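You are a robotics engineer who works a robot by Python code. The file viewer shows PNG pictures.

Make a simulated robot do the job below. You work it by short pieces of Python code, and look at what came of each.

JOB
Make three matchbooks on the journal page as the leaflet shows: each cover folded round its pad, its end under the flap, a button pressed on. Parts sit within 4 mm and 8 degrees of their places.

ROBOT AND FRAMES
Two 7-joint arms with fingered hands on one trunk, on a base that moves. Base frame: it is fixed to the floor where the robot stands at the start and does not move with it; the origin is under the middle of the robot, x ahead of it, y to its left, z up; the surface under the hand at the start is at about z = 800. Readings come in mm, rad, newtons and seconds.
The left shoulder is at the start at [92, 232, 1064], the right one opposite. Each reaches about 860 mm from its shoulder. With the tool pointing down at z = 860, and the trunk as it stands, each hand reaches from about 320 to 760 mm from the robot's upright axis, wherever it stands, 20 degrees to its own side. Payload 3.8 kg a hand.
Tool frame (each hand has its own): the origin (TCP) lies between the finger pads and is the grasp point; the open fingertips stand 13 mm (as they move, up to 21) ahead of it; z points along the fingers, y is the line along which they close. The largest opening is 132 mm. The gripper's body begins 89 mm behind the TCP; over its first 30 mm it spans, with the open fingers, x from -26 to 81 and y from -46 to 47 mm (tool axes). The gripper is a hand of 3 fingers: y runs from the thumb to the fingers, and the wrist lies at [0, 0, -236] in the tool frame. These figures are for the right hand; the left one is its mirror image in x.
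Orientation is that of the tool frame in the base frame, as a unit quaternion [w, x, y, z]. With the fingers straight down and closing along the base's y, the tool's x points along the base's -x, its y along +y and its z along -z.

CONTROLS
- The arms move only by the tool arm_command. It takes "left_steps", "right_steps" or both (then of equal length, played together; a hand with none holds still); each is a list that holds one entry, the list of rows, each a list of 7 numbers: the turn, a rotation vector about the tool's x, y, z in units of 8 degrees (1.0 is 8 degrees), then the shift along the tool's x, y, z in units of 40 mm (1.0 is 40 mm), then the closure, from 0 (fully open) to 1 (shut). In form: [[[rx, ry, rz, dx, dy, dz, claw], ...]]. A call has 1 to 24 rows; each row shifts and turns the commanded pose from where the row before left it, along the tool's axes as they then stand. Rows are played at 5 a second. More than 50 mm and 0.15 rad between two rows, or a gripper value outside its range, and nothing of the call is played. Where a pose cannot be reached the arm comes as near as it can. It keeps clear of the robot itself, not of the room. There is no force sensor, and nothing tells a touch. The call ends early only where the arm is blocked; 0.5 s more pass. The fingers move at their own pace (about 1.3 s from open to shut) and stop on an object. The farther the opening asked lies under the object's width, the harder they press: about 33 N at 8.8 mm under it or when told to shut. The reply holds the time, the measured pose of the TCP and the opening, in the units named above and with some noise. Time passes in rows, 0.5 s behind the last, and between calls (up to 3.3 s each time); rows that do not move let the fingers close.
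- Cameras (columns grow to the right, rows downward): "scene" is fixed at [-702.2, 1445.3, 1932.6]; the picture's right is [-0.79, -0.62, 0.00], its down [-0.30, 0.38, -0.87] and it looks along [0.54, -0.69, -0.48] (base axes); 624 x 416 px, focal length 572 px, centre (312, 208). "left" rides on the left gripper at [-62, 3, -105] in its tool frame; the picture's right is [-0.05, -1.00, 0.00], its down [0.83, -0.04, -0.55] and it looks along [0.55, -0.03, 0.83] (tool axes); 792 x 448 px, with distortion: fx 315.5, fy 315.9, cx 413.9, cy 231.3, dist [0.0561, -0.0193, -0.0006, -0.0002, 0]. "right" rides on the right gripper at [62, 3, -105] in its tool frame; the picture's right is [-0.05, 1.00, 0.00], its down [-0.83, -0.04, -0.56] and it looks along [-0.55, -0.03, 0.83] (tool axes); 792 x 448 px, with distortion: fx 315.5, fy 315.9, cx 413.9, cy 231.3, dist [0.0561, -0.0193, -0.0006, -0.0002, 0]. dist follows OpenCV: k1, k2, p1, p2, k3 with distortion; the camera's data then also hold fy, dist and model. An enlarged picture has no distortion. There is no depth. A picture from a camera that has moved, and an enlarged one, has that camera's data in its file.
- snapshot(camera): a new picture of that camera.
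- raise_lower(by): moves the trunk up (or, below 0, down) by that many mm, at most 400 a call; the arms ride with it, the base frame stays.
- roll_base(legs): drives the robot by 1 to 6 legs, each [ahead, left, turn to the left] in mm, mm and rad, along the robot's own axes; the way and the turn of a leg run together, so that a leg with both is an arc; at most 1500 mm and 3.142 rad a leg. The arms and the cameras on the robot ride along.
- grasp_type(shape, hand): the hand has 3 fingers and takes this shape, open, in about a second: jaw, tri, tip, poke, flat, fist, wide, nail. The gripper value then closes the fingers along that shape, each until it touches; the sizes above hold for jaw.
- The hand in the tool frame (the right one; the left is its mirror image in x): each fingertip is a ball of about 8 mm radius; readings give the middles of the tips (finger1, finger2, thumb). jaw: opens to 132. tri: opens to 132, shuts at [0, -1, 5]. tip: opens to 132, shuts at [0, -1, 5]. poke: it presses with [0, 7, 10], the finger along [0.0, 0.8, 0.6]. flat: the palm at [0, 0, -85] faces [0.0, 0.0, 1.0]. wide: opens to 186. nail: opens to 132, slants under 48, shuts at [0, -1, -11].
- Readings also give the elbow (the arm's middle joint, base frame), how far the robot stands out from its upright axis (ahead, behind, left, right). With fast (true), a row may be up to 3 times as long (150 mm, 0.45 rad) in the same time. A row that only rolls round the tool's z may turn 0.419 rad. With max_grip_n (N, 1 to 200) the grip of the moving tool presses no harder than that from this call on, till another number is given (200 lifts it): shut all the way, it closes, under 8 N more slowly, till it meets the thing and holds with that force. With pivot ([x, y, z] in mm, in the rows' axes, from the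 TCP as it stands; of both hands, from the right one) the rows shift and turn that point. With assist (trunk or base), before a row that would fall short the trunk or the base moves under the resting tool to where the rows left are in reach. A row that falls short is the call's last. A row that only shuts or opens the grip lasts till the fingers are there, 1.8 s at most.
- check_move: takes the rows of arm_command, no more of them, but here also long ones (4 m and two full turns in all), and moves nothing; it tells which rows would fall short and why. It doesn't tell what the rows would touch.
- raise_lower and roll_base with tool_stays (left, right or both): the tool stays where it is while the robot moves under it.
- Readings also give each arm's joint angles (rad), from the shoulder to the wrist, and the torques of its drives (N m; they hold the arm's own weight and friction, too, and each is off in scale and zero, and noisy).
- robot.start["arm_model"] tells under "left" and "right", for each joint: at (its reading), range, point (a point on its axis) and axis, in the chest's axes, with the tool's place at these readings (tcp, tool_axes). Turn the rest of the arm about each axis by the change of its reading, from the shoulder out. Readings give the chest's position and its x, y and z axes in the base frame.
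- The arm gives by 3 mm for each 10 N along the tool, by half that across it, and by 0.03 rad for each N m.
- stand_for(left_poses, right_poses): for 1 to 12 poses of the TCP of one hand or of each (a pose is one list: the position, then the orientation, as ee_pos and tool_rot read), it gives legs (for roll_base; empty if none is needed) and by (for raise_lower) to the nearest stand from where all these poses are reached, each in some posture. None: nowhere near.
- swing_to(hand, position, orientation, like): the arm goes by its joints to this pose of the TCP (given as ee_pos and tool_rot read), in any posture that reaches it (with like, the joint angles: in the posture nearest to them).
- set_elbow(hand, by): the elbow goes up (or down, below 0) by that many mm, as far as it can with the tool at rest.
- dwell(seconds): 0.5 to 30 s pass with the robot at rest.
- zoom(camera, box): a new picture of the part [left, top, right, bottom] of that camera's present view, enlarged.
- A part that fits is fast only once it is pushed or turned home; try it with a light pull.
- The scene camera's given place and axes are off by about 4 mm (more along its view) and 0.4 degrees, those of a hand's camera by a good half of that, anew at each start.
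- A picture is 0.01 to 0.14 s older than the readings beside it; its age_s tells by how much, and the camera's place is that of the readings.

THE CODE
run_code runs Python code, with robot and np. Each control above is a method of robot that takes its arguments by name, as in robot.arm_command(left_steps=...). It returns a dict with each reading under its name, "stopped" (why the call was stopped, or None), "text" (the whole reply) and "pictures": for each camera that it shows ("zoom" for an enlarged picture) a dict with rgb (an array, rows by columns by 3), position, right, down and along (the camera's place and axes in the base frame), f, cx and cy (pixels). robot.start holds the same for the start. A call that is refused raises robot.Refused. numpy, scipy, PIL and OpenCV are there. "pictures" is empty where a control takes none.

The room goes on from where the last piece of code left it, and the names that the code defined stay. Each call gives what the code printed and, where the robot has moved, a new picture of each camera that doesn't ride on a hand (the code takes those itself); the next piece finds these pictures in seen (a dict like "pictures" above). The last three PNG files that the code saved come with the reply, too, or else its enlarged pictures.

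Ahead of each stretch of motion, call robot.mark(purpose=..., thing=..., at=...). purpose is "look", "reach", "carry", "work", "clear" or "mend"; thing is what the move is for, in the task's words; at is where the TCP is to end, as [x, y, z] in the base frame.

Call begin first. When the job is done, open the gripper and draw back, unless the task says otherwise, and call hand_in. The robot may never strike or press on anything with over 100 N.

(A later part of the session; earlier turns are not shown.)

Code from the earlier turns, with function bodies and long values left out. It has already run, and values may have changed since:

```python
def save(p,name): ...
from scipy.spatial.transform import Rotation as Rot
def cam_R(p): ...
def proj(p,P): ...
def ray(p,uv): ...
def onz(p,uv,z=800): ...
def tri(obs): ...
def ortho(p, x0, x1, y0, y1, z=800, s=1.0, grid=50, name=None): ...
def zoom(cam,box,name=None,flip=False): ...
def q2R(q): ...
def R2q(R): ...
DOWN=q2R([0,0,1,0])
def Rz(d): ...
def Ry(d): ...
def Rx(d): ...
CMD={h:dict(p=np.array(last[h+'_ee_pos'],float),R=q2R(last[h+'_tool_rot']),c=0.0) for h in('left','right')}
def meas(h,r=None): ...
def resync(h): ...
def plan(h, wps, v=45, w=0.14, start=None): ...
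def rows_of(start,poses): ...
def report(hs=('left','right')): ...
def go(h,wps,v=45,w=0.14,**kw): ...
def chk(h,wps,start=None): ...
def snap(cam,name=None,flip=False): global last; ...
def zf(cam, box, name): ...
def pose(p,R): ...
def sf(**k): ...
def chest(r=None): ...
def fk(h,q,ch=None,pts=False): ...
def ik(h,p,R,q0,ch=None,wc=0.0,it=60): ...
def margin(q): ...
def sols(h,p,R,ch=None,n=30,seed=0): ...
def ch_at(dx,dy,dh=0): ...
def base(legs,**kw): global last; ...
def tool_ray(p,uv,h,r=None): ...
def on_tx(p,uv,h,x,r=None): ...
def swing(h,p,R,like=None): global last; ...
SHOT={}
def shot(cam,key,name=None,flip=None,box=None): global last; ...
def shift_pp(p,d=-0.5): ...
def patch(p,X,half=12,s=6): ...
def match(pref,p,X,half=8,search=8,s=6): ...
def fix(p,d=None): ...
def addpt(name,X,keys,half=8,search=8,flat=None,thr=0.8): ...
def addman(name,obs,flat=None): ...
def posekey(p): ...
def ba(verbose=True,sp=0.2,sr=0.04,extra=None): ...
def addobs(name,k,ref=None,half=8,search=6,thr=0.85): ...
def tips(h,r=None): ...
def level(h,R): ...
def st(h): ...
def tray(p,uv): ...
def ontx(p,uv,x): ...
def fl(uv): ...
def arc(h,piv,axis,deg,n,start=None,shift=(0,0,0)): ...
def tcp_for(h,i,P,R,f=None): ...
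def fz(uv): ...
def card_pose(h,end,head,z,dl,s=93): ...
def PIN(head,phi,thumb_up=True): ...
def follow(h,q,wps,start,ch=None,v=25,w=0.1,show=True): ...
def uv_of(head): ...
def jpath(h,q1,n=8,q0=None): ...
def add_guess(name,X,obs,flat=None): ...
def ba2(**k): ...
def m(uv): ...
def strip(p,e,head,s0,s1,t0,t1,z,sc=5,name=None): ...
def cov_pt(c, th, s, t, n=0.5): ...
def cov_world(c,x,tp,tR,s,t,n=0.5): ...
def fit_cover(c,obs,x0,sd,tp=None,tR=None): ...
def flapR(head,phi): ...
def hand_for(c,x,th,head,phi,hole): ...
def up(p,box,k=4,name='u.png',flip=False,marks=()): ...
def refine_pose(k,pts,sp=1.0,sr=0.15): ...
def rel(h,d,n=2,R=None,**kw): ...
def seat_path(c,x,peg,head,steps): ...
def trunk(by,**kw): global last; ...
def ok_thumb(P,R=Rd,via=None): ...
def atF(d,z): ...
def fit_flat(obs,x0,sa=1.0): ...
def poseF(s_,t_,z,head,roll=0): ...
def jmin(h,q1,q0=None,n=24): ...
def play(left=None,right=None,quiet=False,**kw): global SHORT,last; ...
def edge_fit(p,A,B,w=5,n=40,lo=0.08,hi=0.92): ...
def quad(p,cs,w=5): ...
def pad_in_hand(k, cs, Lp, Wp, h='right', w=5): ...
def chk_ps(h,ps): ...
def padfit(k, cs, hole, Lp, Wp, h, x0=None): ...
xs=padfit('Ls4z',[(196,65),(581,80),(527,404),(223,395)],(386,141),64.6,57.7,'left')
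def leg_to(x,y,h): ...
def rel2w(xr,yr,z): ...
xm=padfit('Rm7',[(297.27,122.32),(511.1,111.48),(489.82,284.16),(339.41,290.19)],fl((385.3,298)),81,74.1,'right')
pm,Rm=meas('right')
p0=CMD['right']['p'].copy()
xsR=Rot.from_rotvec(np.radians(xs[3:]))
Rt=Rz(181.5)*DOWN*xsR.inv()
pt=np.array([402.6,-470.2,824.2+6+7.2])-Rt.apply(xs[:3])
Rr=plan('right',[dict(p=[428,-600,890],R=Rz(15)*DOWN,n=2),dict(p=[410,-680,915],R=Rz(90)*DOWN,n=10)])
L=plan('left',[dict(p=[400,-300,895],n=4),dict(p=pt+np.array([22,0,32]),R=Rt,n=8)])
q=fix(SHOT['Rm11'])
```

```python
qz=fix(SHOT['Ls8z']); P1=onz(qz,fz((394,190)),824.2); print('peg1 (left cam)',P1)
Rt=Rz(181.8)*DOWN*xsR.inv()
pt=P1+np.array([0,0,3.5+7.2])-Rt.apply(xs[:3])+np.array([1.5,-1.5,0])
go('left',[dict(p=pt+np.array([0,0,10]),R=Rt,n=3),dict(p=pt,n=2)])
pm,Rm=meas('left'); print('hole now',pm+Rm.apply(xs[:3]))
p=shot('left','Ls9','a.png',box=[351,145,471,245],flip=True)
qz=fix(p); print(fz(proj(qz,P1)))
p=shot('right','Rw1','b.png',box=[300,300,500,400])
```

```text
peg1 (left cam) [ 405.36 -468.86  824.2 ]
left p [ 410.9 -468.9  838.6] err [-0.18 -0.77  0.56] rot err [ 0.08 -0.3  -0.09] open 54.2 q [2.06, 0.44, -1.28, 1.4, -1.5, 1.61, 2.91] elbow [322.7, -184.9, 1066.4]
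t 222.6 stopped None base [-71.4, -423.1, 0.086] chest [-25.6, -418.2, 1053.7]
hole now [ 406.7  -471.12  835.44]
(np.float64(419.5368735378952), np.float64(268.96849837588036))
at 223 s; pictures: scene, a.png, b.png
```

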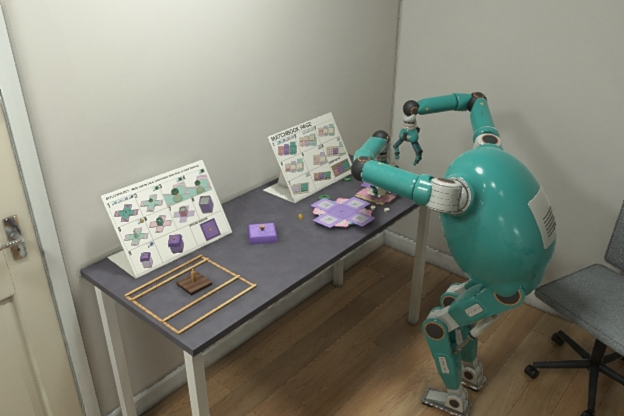

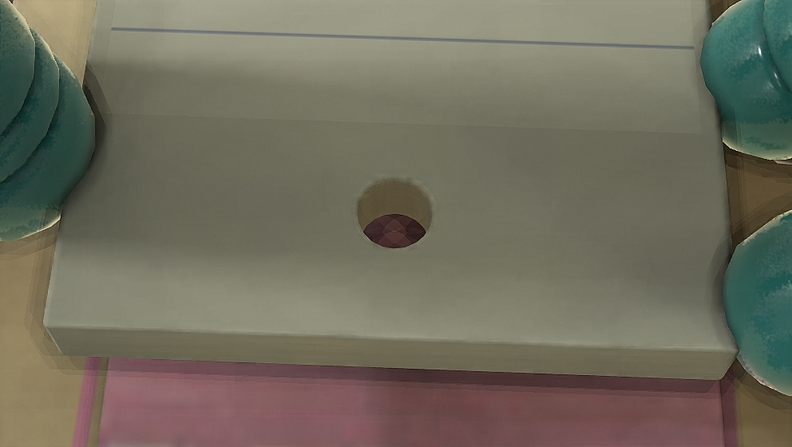

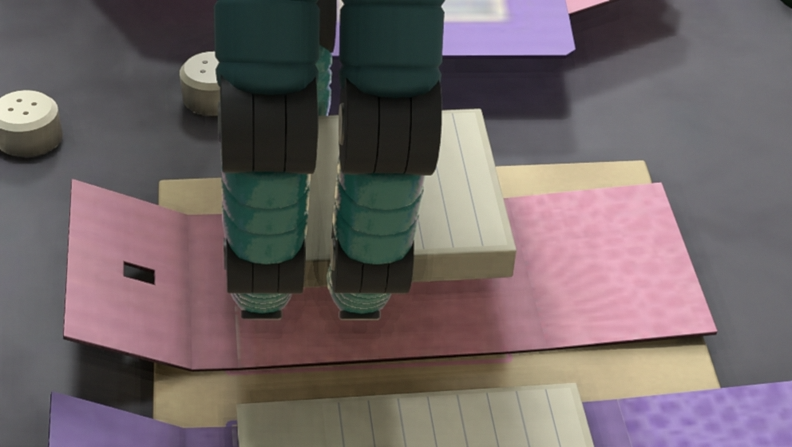

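```python
p=SHOT['Ls9']; qz=fix(p)
print(p['tp'],meas('left')[0],p['position'])
H=pm+Rm.apply(xs[:3]); print(fz(proj(qz,H)),fz(proj(qz,H+[0,2,0])),fz(proj(qz,H-[0,0,7.2])))
print('hole by ray',onz(qz,fz((395,212.5)),835.4))
for k in ['Ls4','Ls4z','Ls8','Ls8z','Ls8y','Ls9']:
    s=SHOT[k]; print(k,s['tR'].inv().apply(np.array(s['position'])-s['tp']),s['tp'])
p=shot('left','Ls9b',box=[351,145,471,245]); s=p; print(s['tR'].inv().apply(np.array(s['position'])-s['tp']),s['tp'])
r=robot.snapshot(camera='left'); print(r.keys()); print(r['text'])
```

```text
[ 410.9 -468.9  838.6] [ 410.9 -468.9  838.6] [ 355.9 -470.3  946.1]
(np.float64(448.82402728196655), np.float64(207.56607685588043)) (np.float64(425.65574302850746), np.float64(206.1335938518508)) (np.float64(446.03511377234565), np.float64(240.13578953954547))
hole by ray [ 405.94 -466.52  835.4 ]
Ls4 [ -62.06    5.11 -104.91] [430.1 417.9 838.5]
Ls4z [ -62.06    5.11 -104.91] [430.1 417.9 838.5]
Ls8 [ -61.74    2.45 -103.75] [ 426.7 -466.1  872.5]
Ls8z [ -61.74    2.45 -103.75] [ 426.7 -466.1  872.5]
Ls8y [ -61.74    2.45 -103.75] [ 426.7 -466.1  872.5]
Ls9 [ -61.99    0.35 -103.64] [ 410.9 -468.9  838.6]
[ -61.99    0.35 -103.64] [ 410.9 -468.9  838.6]
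dict_keys(['stopped', 'text', 'taken', 'pictures'])
taken
at 223 s; pictures: 546_zoom.png
```

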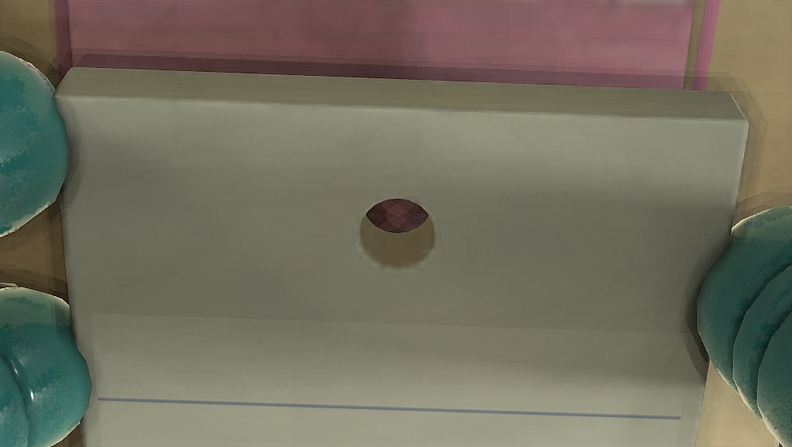

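```python
rel('left',[-0.5,-2.2,-3],n=2)
p=shot('left','Ls10','a.png',box=[351,145,471,245],flip=True)
qz=fix(p); print(fz(proj(qz,P1)),p['position'])
```

```text
left asked [-0.5 -2.2 -3. ] got [-2.3 -1.2 -3.2] now [ 408.6 -470.1  835.4] q [2.06, 0.43, -1.29, 1.4, -1.5, 1.61, 2.92] tq [13.87, 4.31, 4.97, -0.3, 0.01, -0.1, 0.03]
(np.float64(394.796309811601), np.float64(253.99046185845137)) [ 354.9 -472.8  945. ]
at 223 s; pictures: scene, a.png
```

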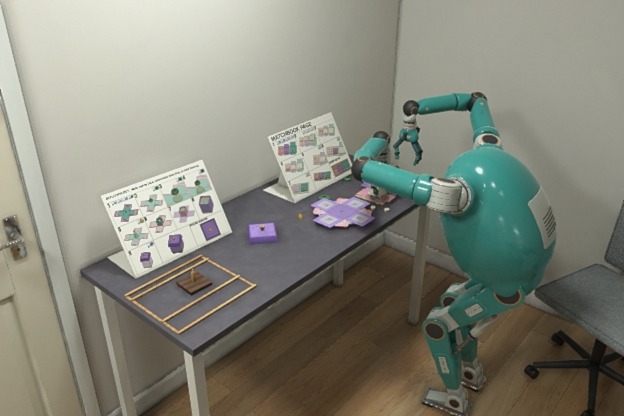

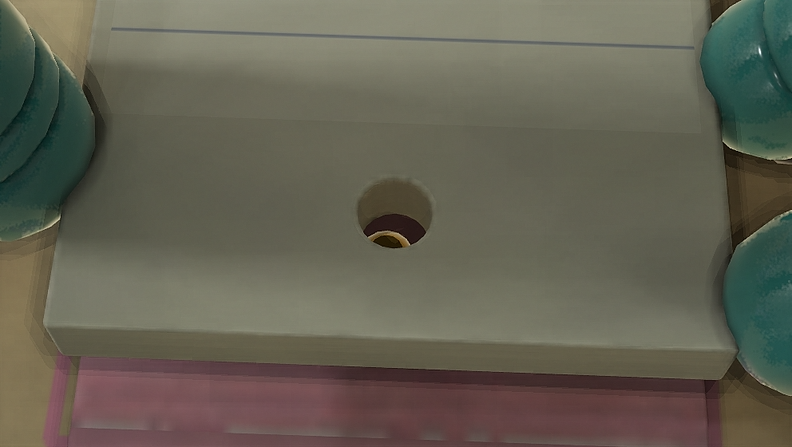

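```python
p0=CMD['left']['p'].copy()
go('left',[dict(p=p0+np.array([0.1,0.5,-5]),n=3),dict(p=p0+np.array([0.1,0.5,-16.5]),n=4)])
p=shot('left','Ls11','a.png',flip=True); print(p['position'])
p=shot('right','Rw2','b.png',box=[300,300,500,400])
```

```text
left p [ 409.7 -469.   821.4] err [-0.98  0.83  2.86] rot err [-0.15 -0.42 -0.2 ] open 53.7 q [2.04, 0.43, -1.3, 1.4, -1.52, 1.58, 2.92] elbow [326.6, -184.9, 1056.8]
t 225.0 stopped None base [-71.4, -423.1, 0.086] chest [-25.9, -418.1, 1053.8]
[ 355.3 -472.7  929.1]
at 225 s; pictures: scene, a.png, b.png
```

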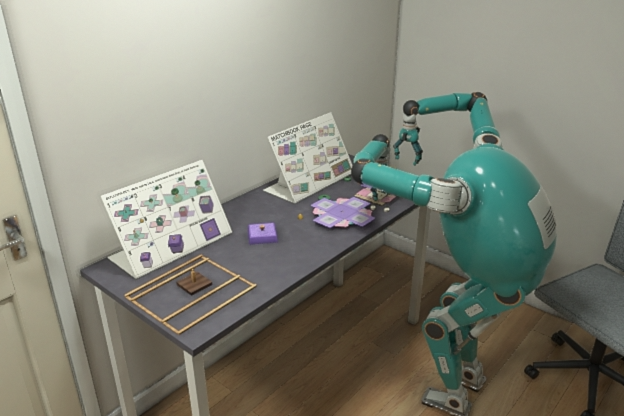

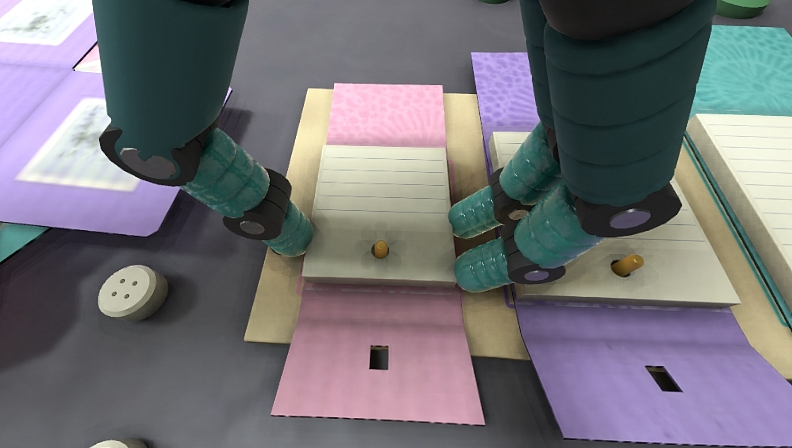

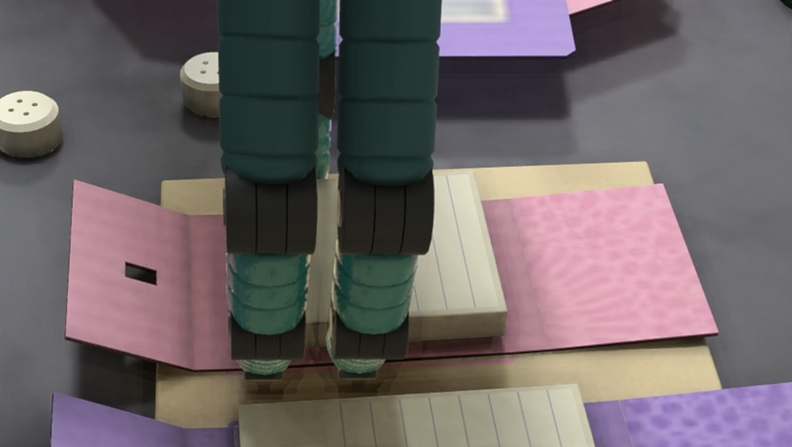

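```python
robot.mark(purpose='clear',thing='small pad',at=[412,-468,860])
p0=CMD['left']['p'].copy()
go('left',[dict(p=p0+np.array([0,0,0.3]),c=0.535,cnow=True,n=3),dict(p=p0+np.array([0,0,42]),n=3)],quiet=True)
robot.mark(purpose='reach',thing='small pad (to hold it for the fold)',at=[402,-490,828])
last=robot.grasp_type(shape='poke',hand='right'); print(last['right_fingertips'],last['right_opening'],last['time'])
p=shot('left','Ls12','a.png',flip=True)
p=shot('right','Rw3','b.png')
p=shot('scene','z','c.png',box=[375,95,455,175])
```

```text
[[11.8, 14.0, -18.8], [-12.7, 12.1, -19.2], [-0.1, 27.2, -14.0]] 0.3 228.8
at 229 s; pictures: scene, a.png, b.png, c.png
```

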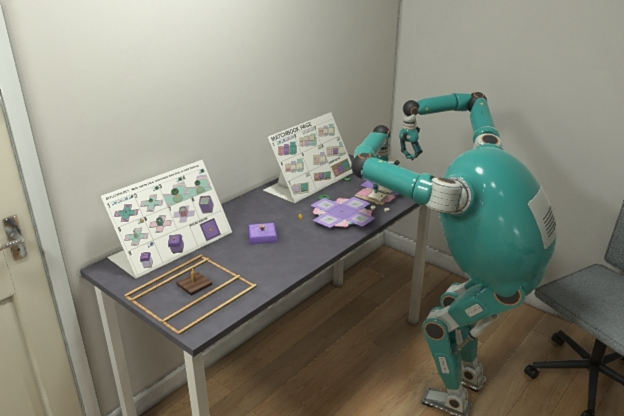

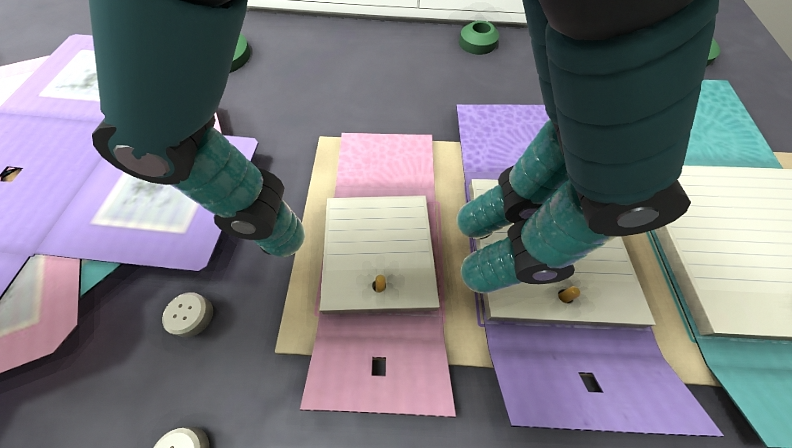

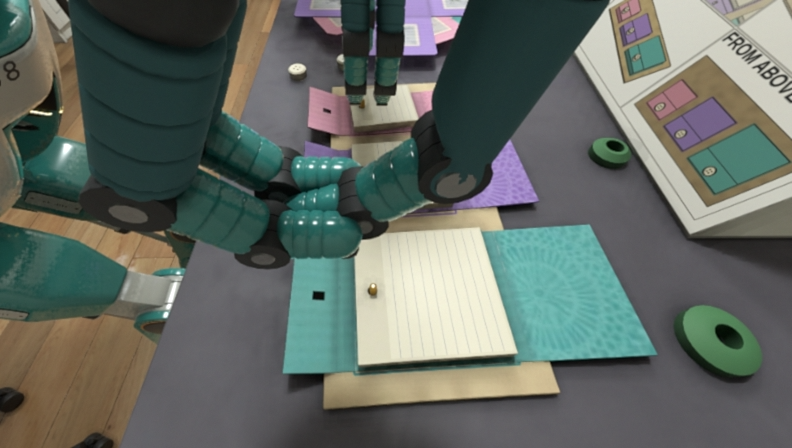

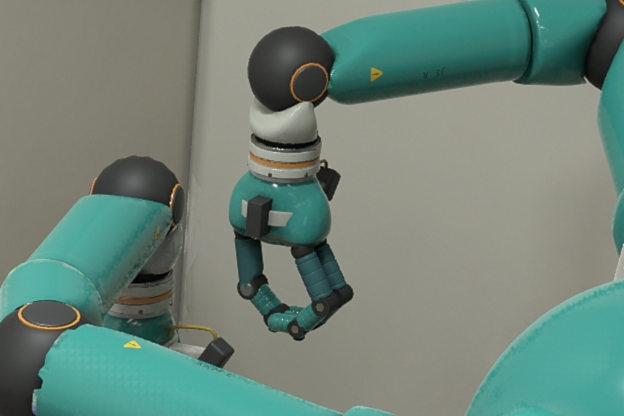

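```python
last=robot.dwell(seconds=0.5); print(last['right_fingertips'],last['right_opening'],last['right_shape'],last['time'])
p=shot('right','Rw3','b.png')
p=shot('scene','z','c.png',box=[395,130,435,170])
```

```text
[[11.8, 16.3, -20.4], [-12.1, 13.2, -18.5], [0.3, 28.0, -15.2]] 0.3 poke 229.3
at 229 s; pictures: scene, b.png, c.png
```

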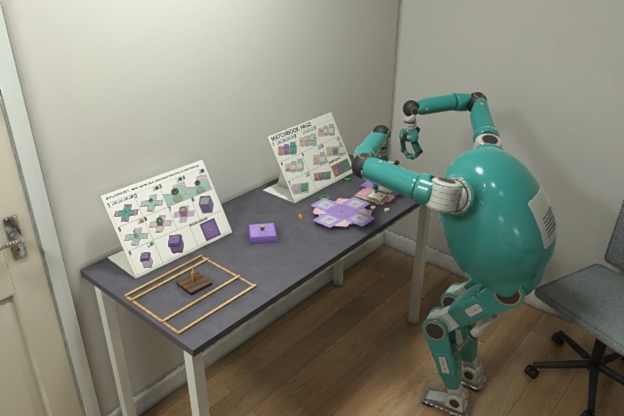

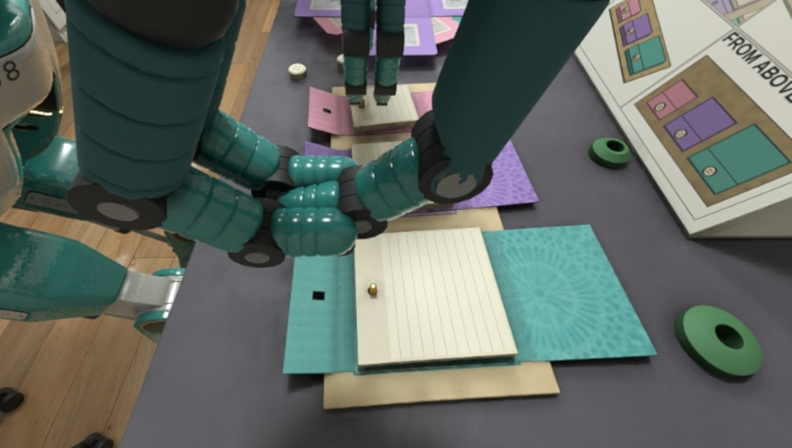

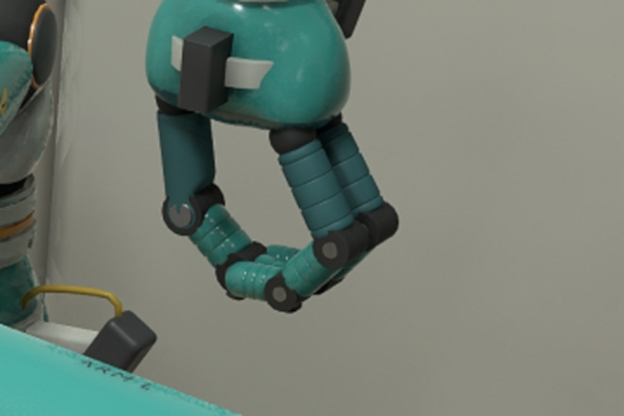

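```python
CMD['right']['c']=0.0
go('right',[dict(c=0.0,n=2)],max_grip_n=200,quiet=True)
print(last['right_fingertips'],last['right_opening'],last['right_shape'],last['time'])
p=shot('scene','z','c.png',box=[395,130,435,170])
```

```text
[[11.8, 16.3, -20.4], [-12.1, 13.2, -18.5], [0.3, 28.0, -15.2]] 0.3 poke 229.9
at 230 s; pictures: scene, c.png
```

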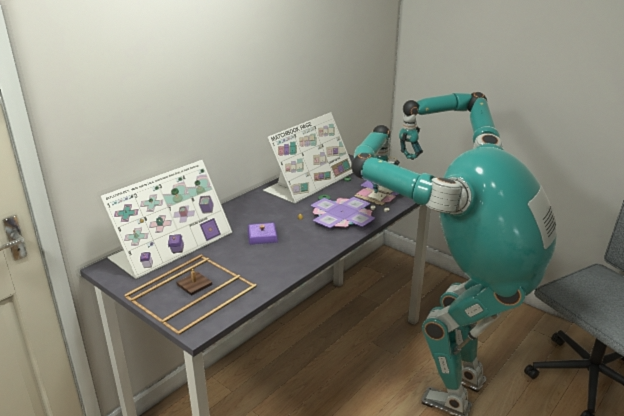

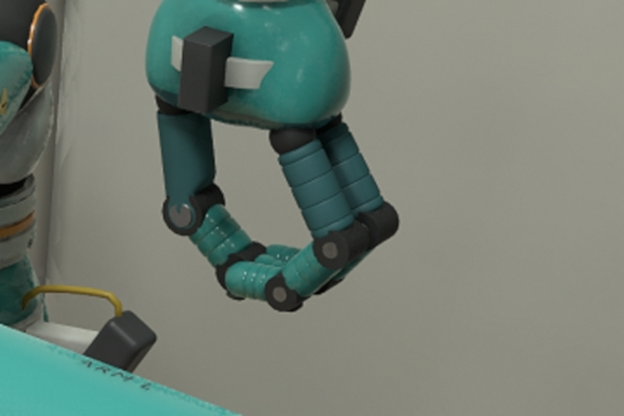

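```python
def cam_tool(p):
    # exact tool pose from the camera's own pose
    h=p['cam']; sx=1 if h=='right' else -1
    Rc=cam_R(p)
    return Rc
def ray_tool(k,uv,x):
    p=SHOT[k]; q=fix(p); d=p['tR'].inv().apply(ray(q,uv)); sx=1 if p['cam']=='right' else -1
    o=np.array([62*sx,3,-105.])+p['tR'].inv().apply(np.array(q['position'])-np.array(p['position']))
    return (o+d*(x*sx-o[0])/d[0])[1:]
for k,op,pts in [('Rm0',92,[(109,208),(183,270),(637,153),(554,221)]),('Rm2',79.4,[(117,209),(196,269),(627,156),(538,222)]),('Rm7',69.6,[(128,212),(212,271),(622,156),(524,223)])]:
    print(k,op,[ray_tool(k,fl(uv),x).round(1).tolist() for uv,x in zip(pts,[23,21.5,11,9.5])])
print('Ls4',54,[ray_tool('Ls4',uv,x).round(1).tolist() for uv,x in zip([(162,230),(267,173),(647,283),(540,219)],[23,21.5,11,9.5])])
print([k for k in SHOT.keys()])
```

```text
Rm0 92 [[57.3, -52.6], [60.0, -18.5], [-63.2, -49.4], [-58.7, -16.6]]
Rm2 79.4 [[56.3, -52.1], [56.4, -18.7], [-61.0, -48.7], [-53.0, -16.8]]
Rm7 69.6 [[54.6, -51.2], [52.2, -17.2], [-59.8, -48.9], [-48.5, -16.8]]
Ls4 54 [[50.5, -52.7], [42.7, -19.9], [-56.9, -49.0], [-41.9, -18.5]]
['pink_hover', 'pink_hover_z', 'PR0', 'PR1', 'Z3', 'Z6', 'Z7', 'Z8', 'PL0', 'Z2', 'PL1', 'N6', 'Z1', 'Z4', 'Z5', 'N3', 'Z9', 'ph_purple', 'ph_box', 'ph_pink', 'ph_btn', 'l1_teal', 'pink_h2', 'pink_h2z', 'pink_h2b', 'pink_d1', 'l_nail66', 'l_nail66z', 'pink_d1z', 'pink_d2', 'pink_d2z', 'pink_d3', 'pink_d4', 'pink_d5', 'pink_d6', 'pink_g0', 'pink_g1', 'pink_g1z', 'floor1', 'floor_s', 'floor_l', 'floor2', 'floor2z', 'floor2y', 'teal_h1', 'teal_h2', 'teal_h3', 'pur_h1', 'pur_h1z', 'pur_d1', 'pur_d2', 'pur_d3', 'pur_p0', 'pur_p0s', 'pur_p0z', 'pur_p0y', 'pur_p0x', 'pur_p1', 'pur_p1z', 'pur_p2', 'pur_p2s', 'pg_a', 'pg_as', 'pg_az', 'pg_ay', 'pg_ax', 'pu_h1',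 'pu_h1z', 'pu_h1s', 'pu_h1y', 'pu_h2y', 'pu_h2s', 'pu_h3y', 'pu_h3s', 'pu_h4', 'pu_h4s', 'pu_h5s', 'pu_h5', 'fl3', 'fl4', 'fl5', 'fl6', 'fl7', 'fl8', 'fl8f', 'fl9', 'fl9f', 'fl10', 'fl11', 'fl12', 'fl12f', 'fl13', 'pk_a', 'pk_az', 'pk_as', 'pk_h1', 'pk_h1z', 'pk_h1y', 'pk_h1s', 'pk_h2y', 'pk_h2s', 'pk_h3y', 'pk_h3s', 'pk_h4s', 'pk_h5s', 'pk_h5', 'te_p0', 'te_p2', 'te_a', 'te_az', 'te_as', 'te_h1', 'te_h1y', 'te_h1s', 'te_h2y', 'te_h2s', 'te_h3y', 'te_h3s', 'te_h4s', 'te_h5s', 'te_h5', 'lp_h', 'lp_g', 'lp_l', 'lp_l2', 'lp_ls', 'lp_t0', 'lp_t1', 'lp_t2', 'lp_a', 'lp_af', 'lp_az', 'lp_as', 'lp_bz', 'lp_cz', 'lp_d', 'lp_e', 'Ls0', 'sc0', 'z1', 'z2', 'z3', 'z4', 'Ls1', 'Ls1z', 'Ls2', 'Ls3', 'Ls4', 'Ls4z', 'Ls5', 'Rm0', 'Rm1', 'Rm2', 'Rm3', 'Rm4', 'Rm5', 'Rm6', 'Ls6', 'Rm7', 'Ls7', 'Rm7z', 'Rm7y', 'Rm8', 'Rm9', 'Rm10', 'Rm11', 'Ls8', 'Ls8z', 'Ls8y', 'Rw0', 'Ls9', 'Rw1', 'Ls9b', 'Ls10', 'Ls11', 'Rw2', 'Ls12', 'Rw3', 'z']
at 230 s; pictures: none, as the robot has not moved
```

```python
OO=[0,54,70,79,92,132]
def digit_pts(o):
    g=o/2+8
    F=[(36,-86),(np.interp(o,OO,[44,52,55,56,58,64]),-52),(np.interp(o,OO,[22,45,52,56,60,72]),-18),(g,5)]
    T=[(-38,-86),(-np.interp(o,OO,[48,57,60,61,63,70]),-49),(-np.interp(o,OO,[22,42,48.5,53,58.7,74]),-17),(-g-1,4)]
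    return F,T
def spheres(h,s):
    o=132*(1-s['c']); F,T=digit_pts(o); P=[];r=[];nm=[]; rad=[12,12,10.5,8]
    for x,D,n in((12,F,'f'),(-12,F,'f'),(0,T,'t')):
        for i in range(3):
            for t in np.linspace(0,1,5):
                a=np.array(D[i])*(1-t)+np.array(D[i+1])*t; P.append([x,a[0],a[1]]); r.append(rad[i]*(1-t)+rad[i+1]*t); nm.append(n+str(i))
    for z in(-105,-125,-150):
        for y in(-22,0,22): P.append([0,y,z]); r.append(28 if z>-119 else 36); nm.append('body')
    sx=1 if h=='right' else -1
    for x in(40,62): P.append([sx*x,3,-110]); r.append(24); nm.append('cam')
    P.append([-sx*32,0,-135]); r.append(20); nm.append('box')
    for z in(-180,-210,-236): P.append([0,0,z]); r.append(38 if z>-230 else 45); nm.append('wrist')
    return s['p']+s['R'].apply(np.array(P,float)),np.array(r),nm
def clear2(sl,sr):
    A,ra,na=spheres('left',sl); B,rb,nb=spheres('right',sr)
    D=np.linalg.norm(A[:,None]-B[None],axis=2)-ra[:,None]-rb[None]; i,j=np.unravel_index(D.argmin(),D.shape)
    return round(float(D[i,j]),1),na[i],nb[j]
def lowest(h,s,skip=('t2','f2')):
    A,r,n=spheres(h,s); z=A[:,2]-r; m=[i for i in range(len(n)) if n[i] not in skip]; i=m[int(np.argmin(z[m]))]; return round(float(z[i]),0),n[i]
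def HR(roll,pitch,yaw=2): return Rz(yaw)*Ry(pitch)*Rx(roll)*Rz(90)*DOWN
def thumb_at(P,R,o): return dict(p=np.array(P,float)-R.apply([0,-o/2-9,4]),R=R,c=1-o/132)
def fing_at(P,R,o,x=0): return dict(p=np.array(P,float)-R.apply([x,o/2+8,5]),R=R,c=1-o/132)
BK={'pink':dict(peg=np.array([403.5,-469.6]),hd=2.1,s1=109.5,s2=120.5,L=164,W=61),
    'purple':dict(peg=np.array([403.9,-560.6]),hd=2.3,s1=125.5,s2=136.5,L=196,W=77),
    'teal':dict(peg=np.array([404.7,-665.5]),hd=0.7,s1=142.5,s2=153.5,L=229,W=93.5)}
def bw(b,a,t,z):   # a: along from the peg, t: left of the peg
    B=BK[b]; u,v=uv_of(B['hd']); return np.r_[B['peg'],0]+u*a+v*t+np.array([0,0,z])
def fold_pt(b,al,r_end=21):
    B=BK[b]; a1=B['s1']-56; Lf=B['L']-B['s2']; Rr=Lf+11; a=np.radians(al); er=np.array([np.cos(a),np.sin(a)]); eo=np.array([np.sin(a),-np.cos(a)])
    if al<=90:
        rr=np.interp(al,[0,20,45,70,90],[Rr+5.8,Rr+5.3,Rr+2.5,Rr-3,Rr-9]); oo=np.interp(al,[0,20,45,70,90],[-2,1.5,6,8.3,8.5])
        return np.array([a1,807.2])+er*rr+eo*oo
    rr=np.interp(al,[90,135,190],[Lf-9,Lf-r_end-3,Lf-r_end-1])
    return np.array([a1,818.2])+er*rr+eo*8.5
RA=HR(30,22); RB=HR(-15,0)
hold=thumb_at(bw('pink',11,20,823),RB,130)
for al in [0,20,45,70,90,110,135,160,180]:
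    a,z=fold_pt('pink',al); s=thumb_at(bw('pink',a,-20,z),RA,70); print(al,round(a,1),round(z,1),clear2(hold,s),lowest('right',s))
print(lowest('left',hold))
qR=np.array(last['right_joint angles']); qL=np.array(last['left_joint angles'])
ps=[thumb_at(bw('pink',fold_pt('pink',al)[0],-20,fold_pt('pink',al)[1]),RA,70) for al in range(0,181,15)]
print(chk_ps('right',plan('right',[thumb_at(bw('pink',125,-20,850),RA,70)])+ps))
print(chk_ps('left',plan('left',[thumb_at(bw('pink',11,20,850),RB,130),hold])))
```

```text
0 113.8 809.2 (24.1, 't1', 'f2') (814.0, 't1')
20 110.2 826.2 (25.6, 't1', 'f2') (831.0, 't1')
45 98.0 843.3 (25.0, 't1', 'f2') (848.0, 't1')
70 78.9 852.8 (25.7, 't0', 'f2') (857.0, 't1')
90 62.0 852.7 (28.2, 't0', 'f2') (857.0, 't1')
110 52.0 847.3 (31.2, 't0', 'f2') (852.0, 't1')
135 45.7 838.0 (35.7, 't0', 'f2') (843.0, 't1')
160 37.2 833.2 (32.7, 't2', 't2') (838.0, 't1')
180 32.4 826.7 (29.5, 't2', 't2') (831.0, 't1')
(831.0, 'f1')
every row is in reach
right fingertips at the last pose, as now bent (base frame): [[387.0, -513.0, 862.0], [393.0, -491.0, 871.0], [376.0, -501.0, 869.0]]
every row is in reach
left fingertips at the last pose, as now bent (base frame): [[300.0, -441.0, 818.0], [301.0, -465.0, 825.0], [379.0, -450.0, 822.0]]
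at 230 s; pictures: scene
```

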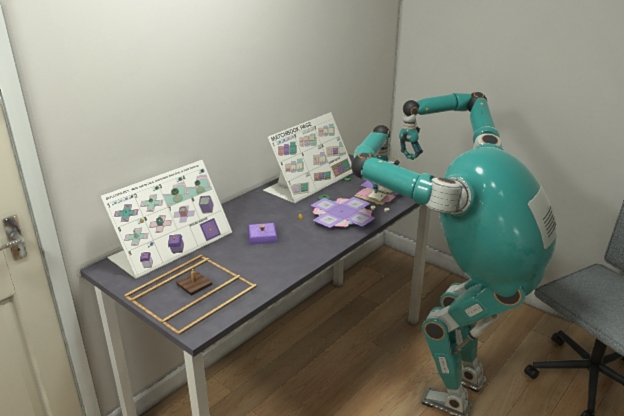

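```python
def pad2(L,R):
    n=max(len(L),len(R)); return L+[L[-1]]*(n-len(L)), R+[R[-1]]*(n-len(R))
def minclear(L,R):
    L,R=pad2(L,R); return min(clear2(a,b) for a,b in zip(L,R))
last=robot.grasp_type(shape='jaw',hand='right'); CMD['right']['c']=0.0; print(last['right_fingertips'])
h1=thumb_at(bw('pink',11,20,832),RB,130)
L=plan('left',[dict(p=[390,-450,872],R=Rz(150)*DOWN,c=0.35,n=4),dict(h1,p=h1['p']+[0,0,18],n=8),dict(h1,n=2)])
a0=thumb_at(bw('pink',124,-20,815),RA,70)
Rr=plan('right',[dict(p=[470,-590,900],R=HR(15,12),c=0.3,n=6),dict(a0,p=a0['p']+[0,-8,25],n=5),dict(a0,n=3)])
print(minclear(L,Rr))
if np.array(last['right_fingertips'])[2,1]<-60 and minclear(L,Rr)[0]>10:
    robot.mark(purpose='reach',thing='long end of the pink cover',at=a0['p'].round(0).tolist())
    play(left=L,right=Rr,max_grip_n=200)
    print(tips('left'),tips('right'))
    p=shot('left','F1l','a.png'); p=shot('right','F1r','b.png')
```

```text
[[11.7, 72.3, 5.8], [-11.7, 68.8, 5.9], [0.3, -70.9, 5.9]]
(30.4, 't2', 'f2')
left p [ 340.5 -449.3  834.9] err [ 0.73  1.46 -0.96] rot err [-0.13  0.1   0.03] open 130.5 q [1.9, 0.7, -1.18, 1.96, -1.62, 1.4, 1.62] elbow [311.8, -91.4, 1036.6]
right p [ 489.8 -488.3  833.5] err [ 1.05  0.12 -1.19] rot err [-0.25 -0.22 -0.06] open 68.8 q [1.96, 1.05, -1.52, 1.3, -0.78, 1.33, 0.68] elbow [336.5, -785.3, 1074.7]
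t 234.1 stopped None base [-71.4, -423.1, 0.086] chest [-24.3, -419.5, 1051.9]
[[ 266.59 -442.41  826.88]
 [ 268.29 -464.46  833.67]
 [ 414.38 -447.72  830.9 ]] [[ 446.89 -497.93  840.48]
 [ 450.15 -476.89  850.05]
 [ 529.42 -484.72  814.58]]
at 234 s; pictures: scene, a.png, b.png
```

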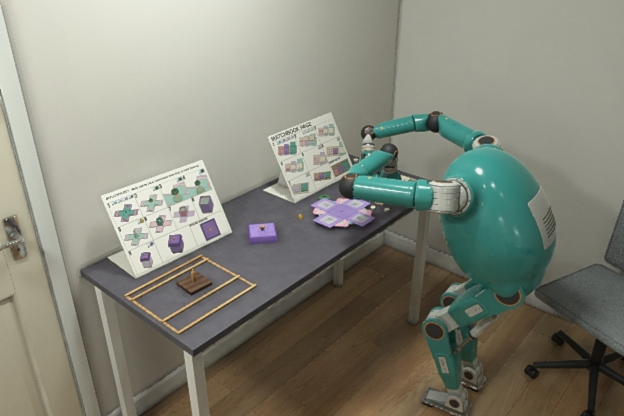

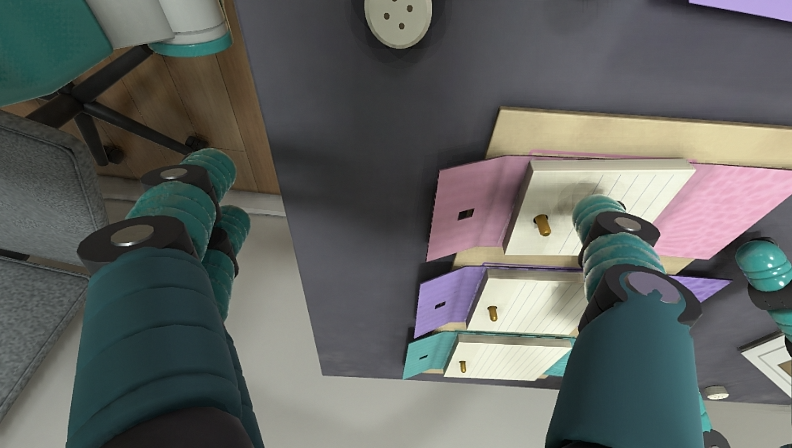

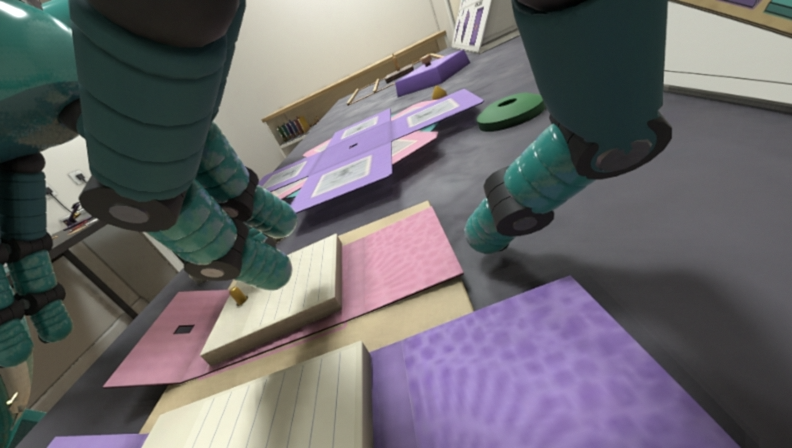

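```python
p=shot('right','F1rz','a.png',box=[251,140,391,260])
p=shot('left','F1lz','b.png',box=[672,150,792,320])
q=fix(SHOT['F1r'])
for z in (807.7,808.5,809.5): print(z,onz(q,fl((463,274)),z),onz(q,fl((431,207)),z))
print('page corner',onz(q,fl((428,201)),806.7),onz(q,fl((463,283)),806.7))
print('thumb',fl(proj(q,tips('right')[2])))
```

```text
807.7 [ 513.37 -500.25  807.7 ] [ 511.23 -437.96  807.7 ]
808.5 [ 513.36 -501.2   808.5 ] [ 511.24 -439.5   808.5 ]
809.5 [ 513.34 -502.38  809.5 ] [ 511.25 -441.42  809.5 ]
page corner [ 510.85 -427.37  806.7 ] [ 512.09 -503.88  806.7 ]
thumb (np.float64(486.01350276912666), np.float64(225.73123672249804))
at 234 s; pictures: a.png, b.png
```

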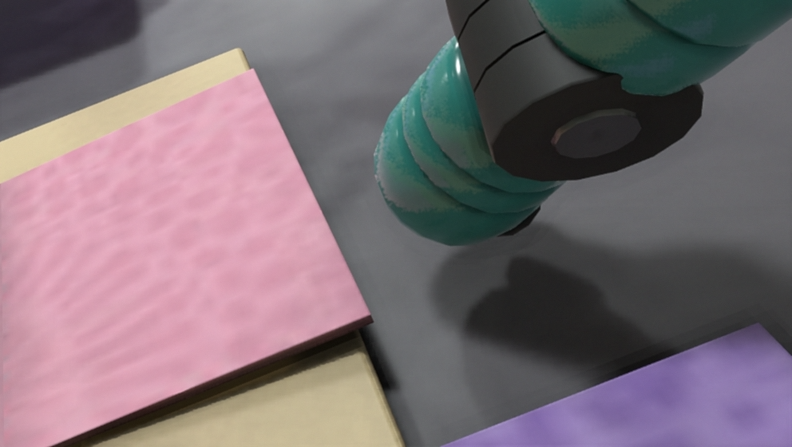

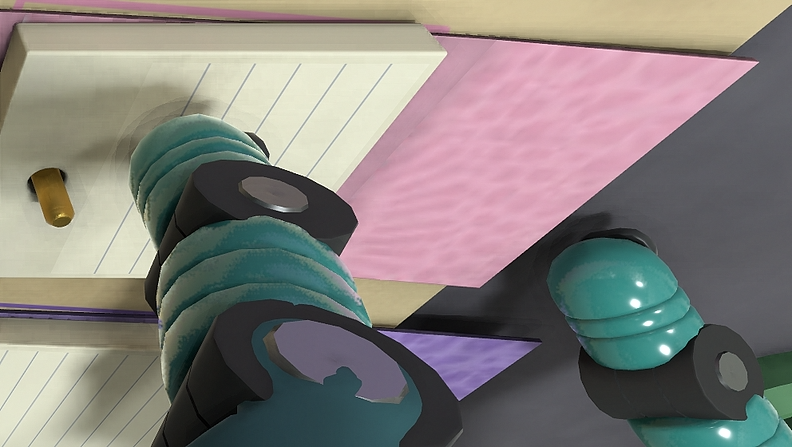

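```python
robot.mark(purpose='work',thing='long end of the pink cover (fold it over the pad)',at=bw('pink',-8,-22,845).round(0).tolist())
offA=np.array([-1,0,0.8])
def Apose(b,al,t,R,off,o=70,dz=0,da=0):
    a,z=fold_pt(b,al); return thumb_at(bw(b,a+da,t,z+dz)+off,R,o)
hold=thumb_at(bw('pink',11,20,818.5),RB,130)
L=plan('left',[dict(hold,n=4)])
Rr=plan('right',[dict(thumb_at(bw('pink',120,-20,810.3)+offA,RA,70),n=3),dict(n=1),dict(Apose('pink',0,-20,RA,offA,dz=0.8),n=3)])
play(left=L,right=Rr,quiet=True); st('left'); st('right')
p=shot('right','F2rz','a.png',box=[251,140,391,260])
Rr=[Apose('pink',al,-20,RA,offA,dz=0.5) for al in (3,6,10,15,20)]
play(right=Rr,quiet=True); st('right')
p=shot('right','F3r','b.png'); p=shot('left','F3l','c.png')
```

```text
cmd [ 339.77 -450.76  822.36] err [-0.47 -1.14  1.94] tq [11.19, 3.19, 3.75, -0.04, 0.14, -0.16, 0.11] tips [[-11.3, 73.6, 5.4], [11.8, 72.7, 4.6], [0.8, -75.6, 2.7]] tipz [815.1  822.01 822.93] open 130.0
cmd [ 477.55 -488.79  830.49] err [-0.05 -1.01  1.31] tq [18.93, 3.42, 5.99, -0.31, 0.46, 0.45, 0.17] tips [[11.9, 42.7, 4.2], [-11.4, 42.6, 5.6], [0.8, -45.0, 3.4]] tipz [838.5  848.13 812.24] open 70.0
cmd [ 473.96 -488.93  847.24] err [0.64 0.53 0.46] tq [21.4, 3.63, 7.67, -1.11, 0.51, 0.06, 0.05] tips [[11.9, 42.7, 4.2], [-11.4, 42.6, 5.6], [0.1, -44.3, 4.0]] tipz [854.68 864.25 827.98] open 69.6
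at 237 s; pictures: scene, a.png, b.png, c.png
```

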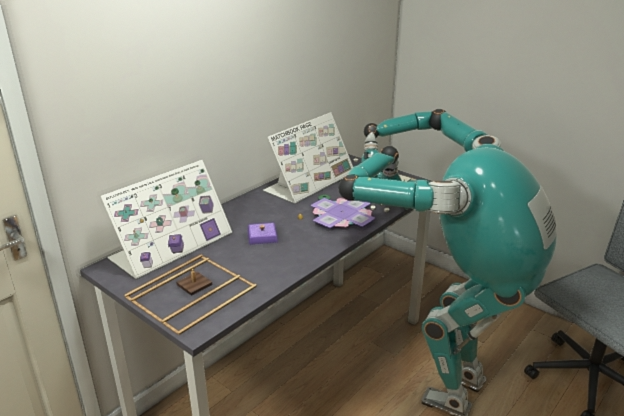

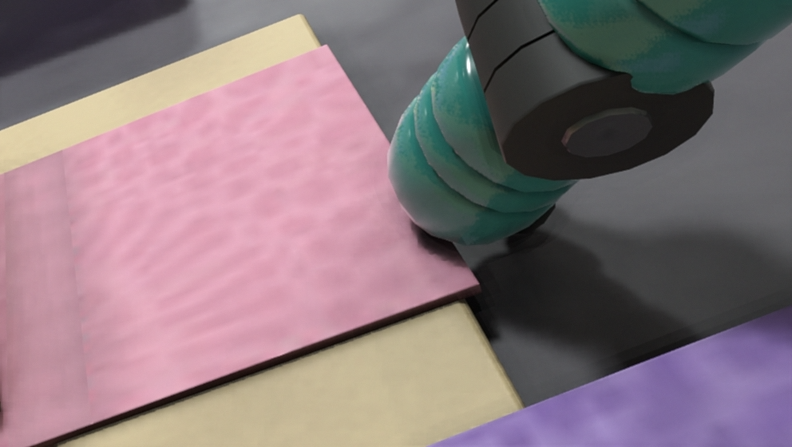

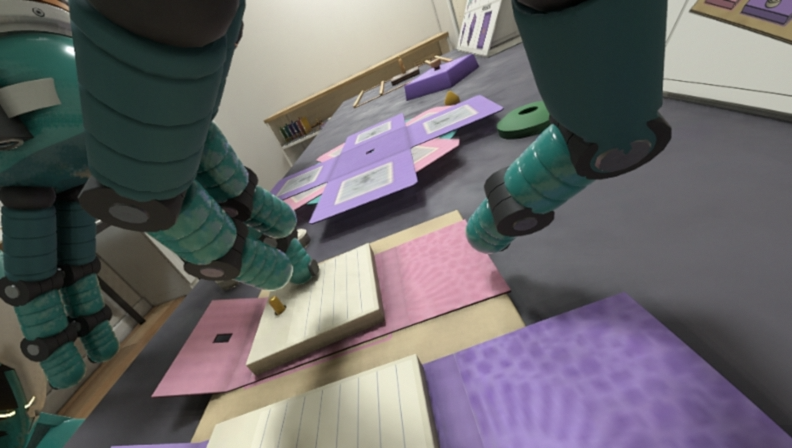

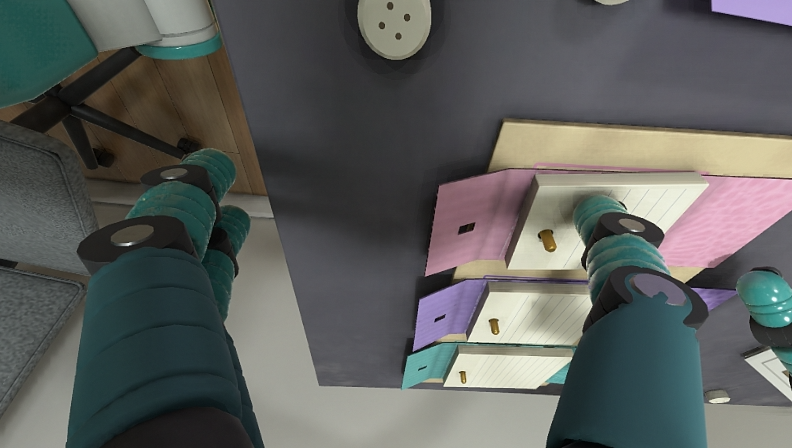

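```python
CT={}
for h in('left','right'):
    Rs=[];ds=[]
    for k,s in SHOT.items():
        if s.get('cam')==h and 'tR' in s and s.get('dist') is not None:
            U,_,Vt=np.linalg.svd(cam_R(s)); Rs.append(s['tR'].inv()*Rot.from_matrix((U@Vt).T)); ds.append(s['tR'].inv().apply(np.array(s['position'])-s['tp']))
    CT[h]=(np.median(ds,0),Rot.concatenate(Rs).mean()); print(h,len(ds),CT[h][0],np.std(ds,0))
def exact(h):
    s=robot.snapshot(camera=h)['pictures'][h]; U,_,Vt=np.linalg.svd(cam_R(s)); R=Rot.from_matrix((U@Vt).T)*CT[h][1].inv()
    return np.array(s['position'])-R.apply(np.array([62. if h=='right' else -62.,3,-105])),R
def xt(h):
    p,R=exact(h); return p+R.apply(np.array(last[h+'_fingertips']))
robot.mark(purpose='mend',thing='long end of the pink cover (the thumb slid off its edge)',at=bw('pink',42,-20,828).round(0).tolist())
RA0=HR(6,11)
a0=thumb_at(bw('pink',121,-20,810.5),RA0,130)
Rr=plan('right',[dict(thumb_at(bw('pink',122,-20,826),HR(18,17),100),n=3),dict(a0,p=a0['p']+[1,0,7],n=3),dict(a0,n=2)])
print(minclear([CMD['left']],Rr))
play(right=Rr,quiet=True); st('right'); print(tips('right')[2],xt('right')[2],bw('pink',121,-20,810.5))
p=shot('right','F4r','a.png'); p=shot('right','F4rz','b.png',box=[181,140,321,260])
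```

```text
left 18 [ -62.09    3.57 -104.81] [0.76 1.27 0.81]
right 59 [  61.95    3.39 -104.93] [0.97 0.99 0.91]
(19.2, 't1', 'f2')
cmd [ 453.33 -488.08  828.52] err [ 0.37 -1.52  0.48] tq [21.09, 2.46, 7.3, -1.55, 0.16, -0.07, 0.04] tips [[11.7, 73.2, 4.4], [-11.5, 72.9, 5.3], [0.0, -74.1, 3.8]] tipz [837.21 838.62 811.43] open 130.6
[ 525.72 -486.46  811.43] [ 525.18 -486.58  810.92] [ 525.15 -485.15  810.5 ]
at 239 s; pictures: scene, a.png, b.png
```

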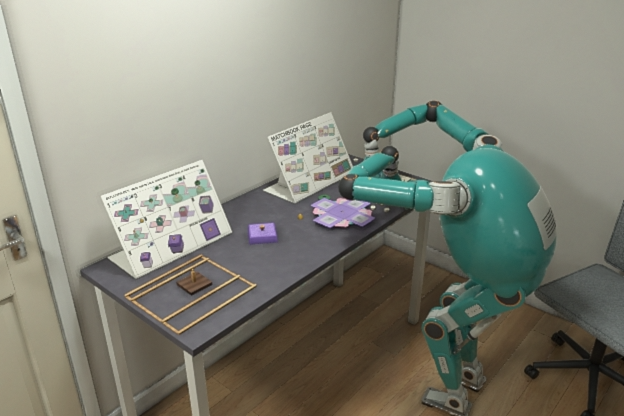

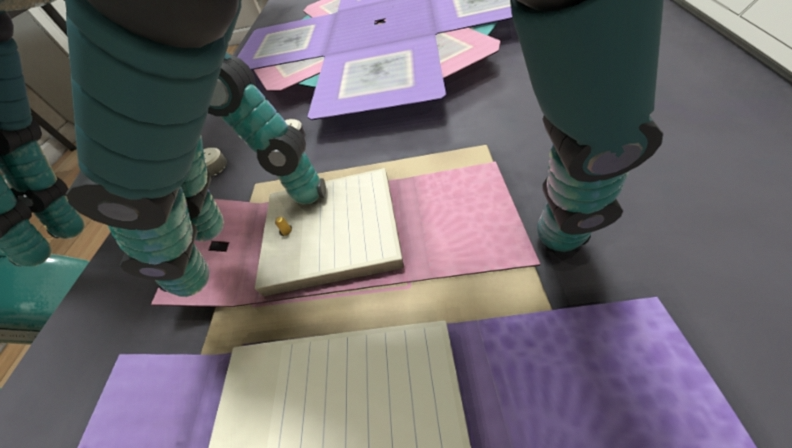

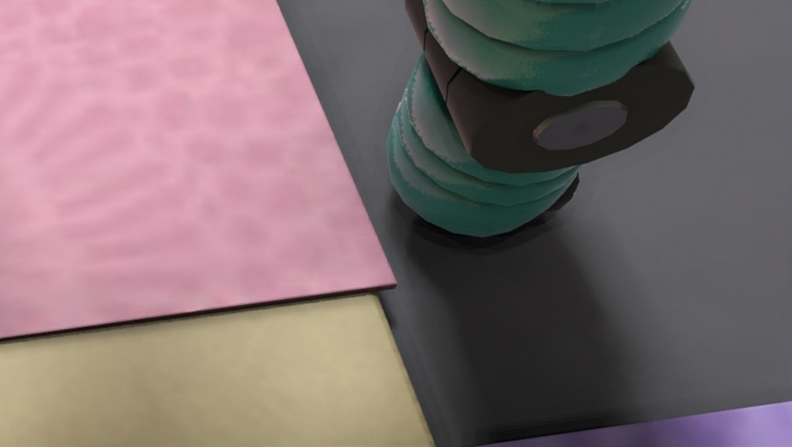

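```python
robot.mark(purpose='work',thing='long end of the pink cover (fold it over the pad)',at=bw('pink',-30,-22,860).round(0).tolist())
p0=CMD['right']['p'].copy()
go('right',[dict(p=p0+[-2.5,0,-2.2],n=2),dict(p=p0+[-8.3,0,-2.2],n=3)],quiet=True); st('right'); print(xt('right')[2])
p=shot('right','F5r','a.png'); p=shot('right','F5rz','b.png',box=[181,140,321,260])
q=fix(SHOT['F4r']); print(onz(q,fl((540,264)),808),onz(q,fl((495,162)),808))
```

```text
cmd [ 445.03 -488.08  826.32] err [ 0.27 -0.82 -0.32] tq [19.86, 2.01, 7.14, -1.23, 0.61, 0.44, -0.01] tips [[11.9, 73.4, 5.3], [-11.5, 72.9, 5.3], [0.2, -76.2, 3.0]] tipz [833.22 835.53 808.91] open 130.1
[ 520.45 -486.1   810.2 ]
[ 513.43 -500.56  808.  ] [ 511.31 -439.74  808.  ]
at 241 s; pictures: scene, a.png, b.png
```

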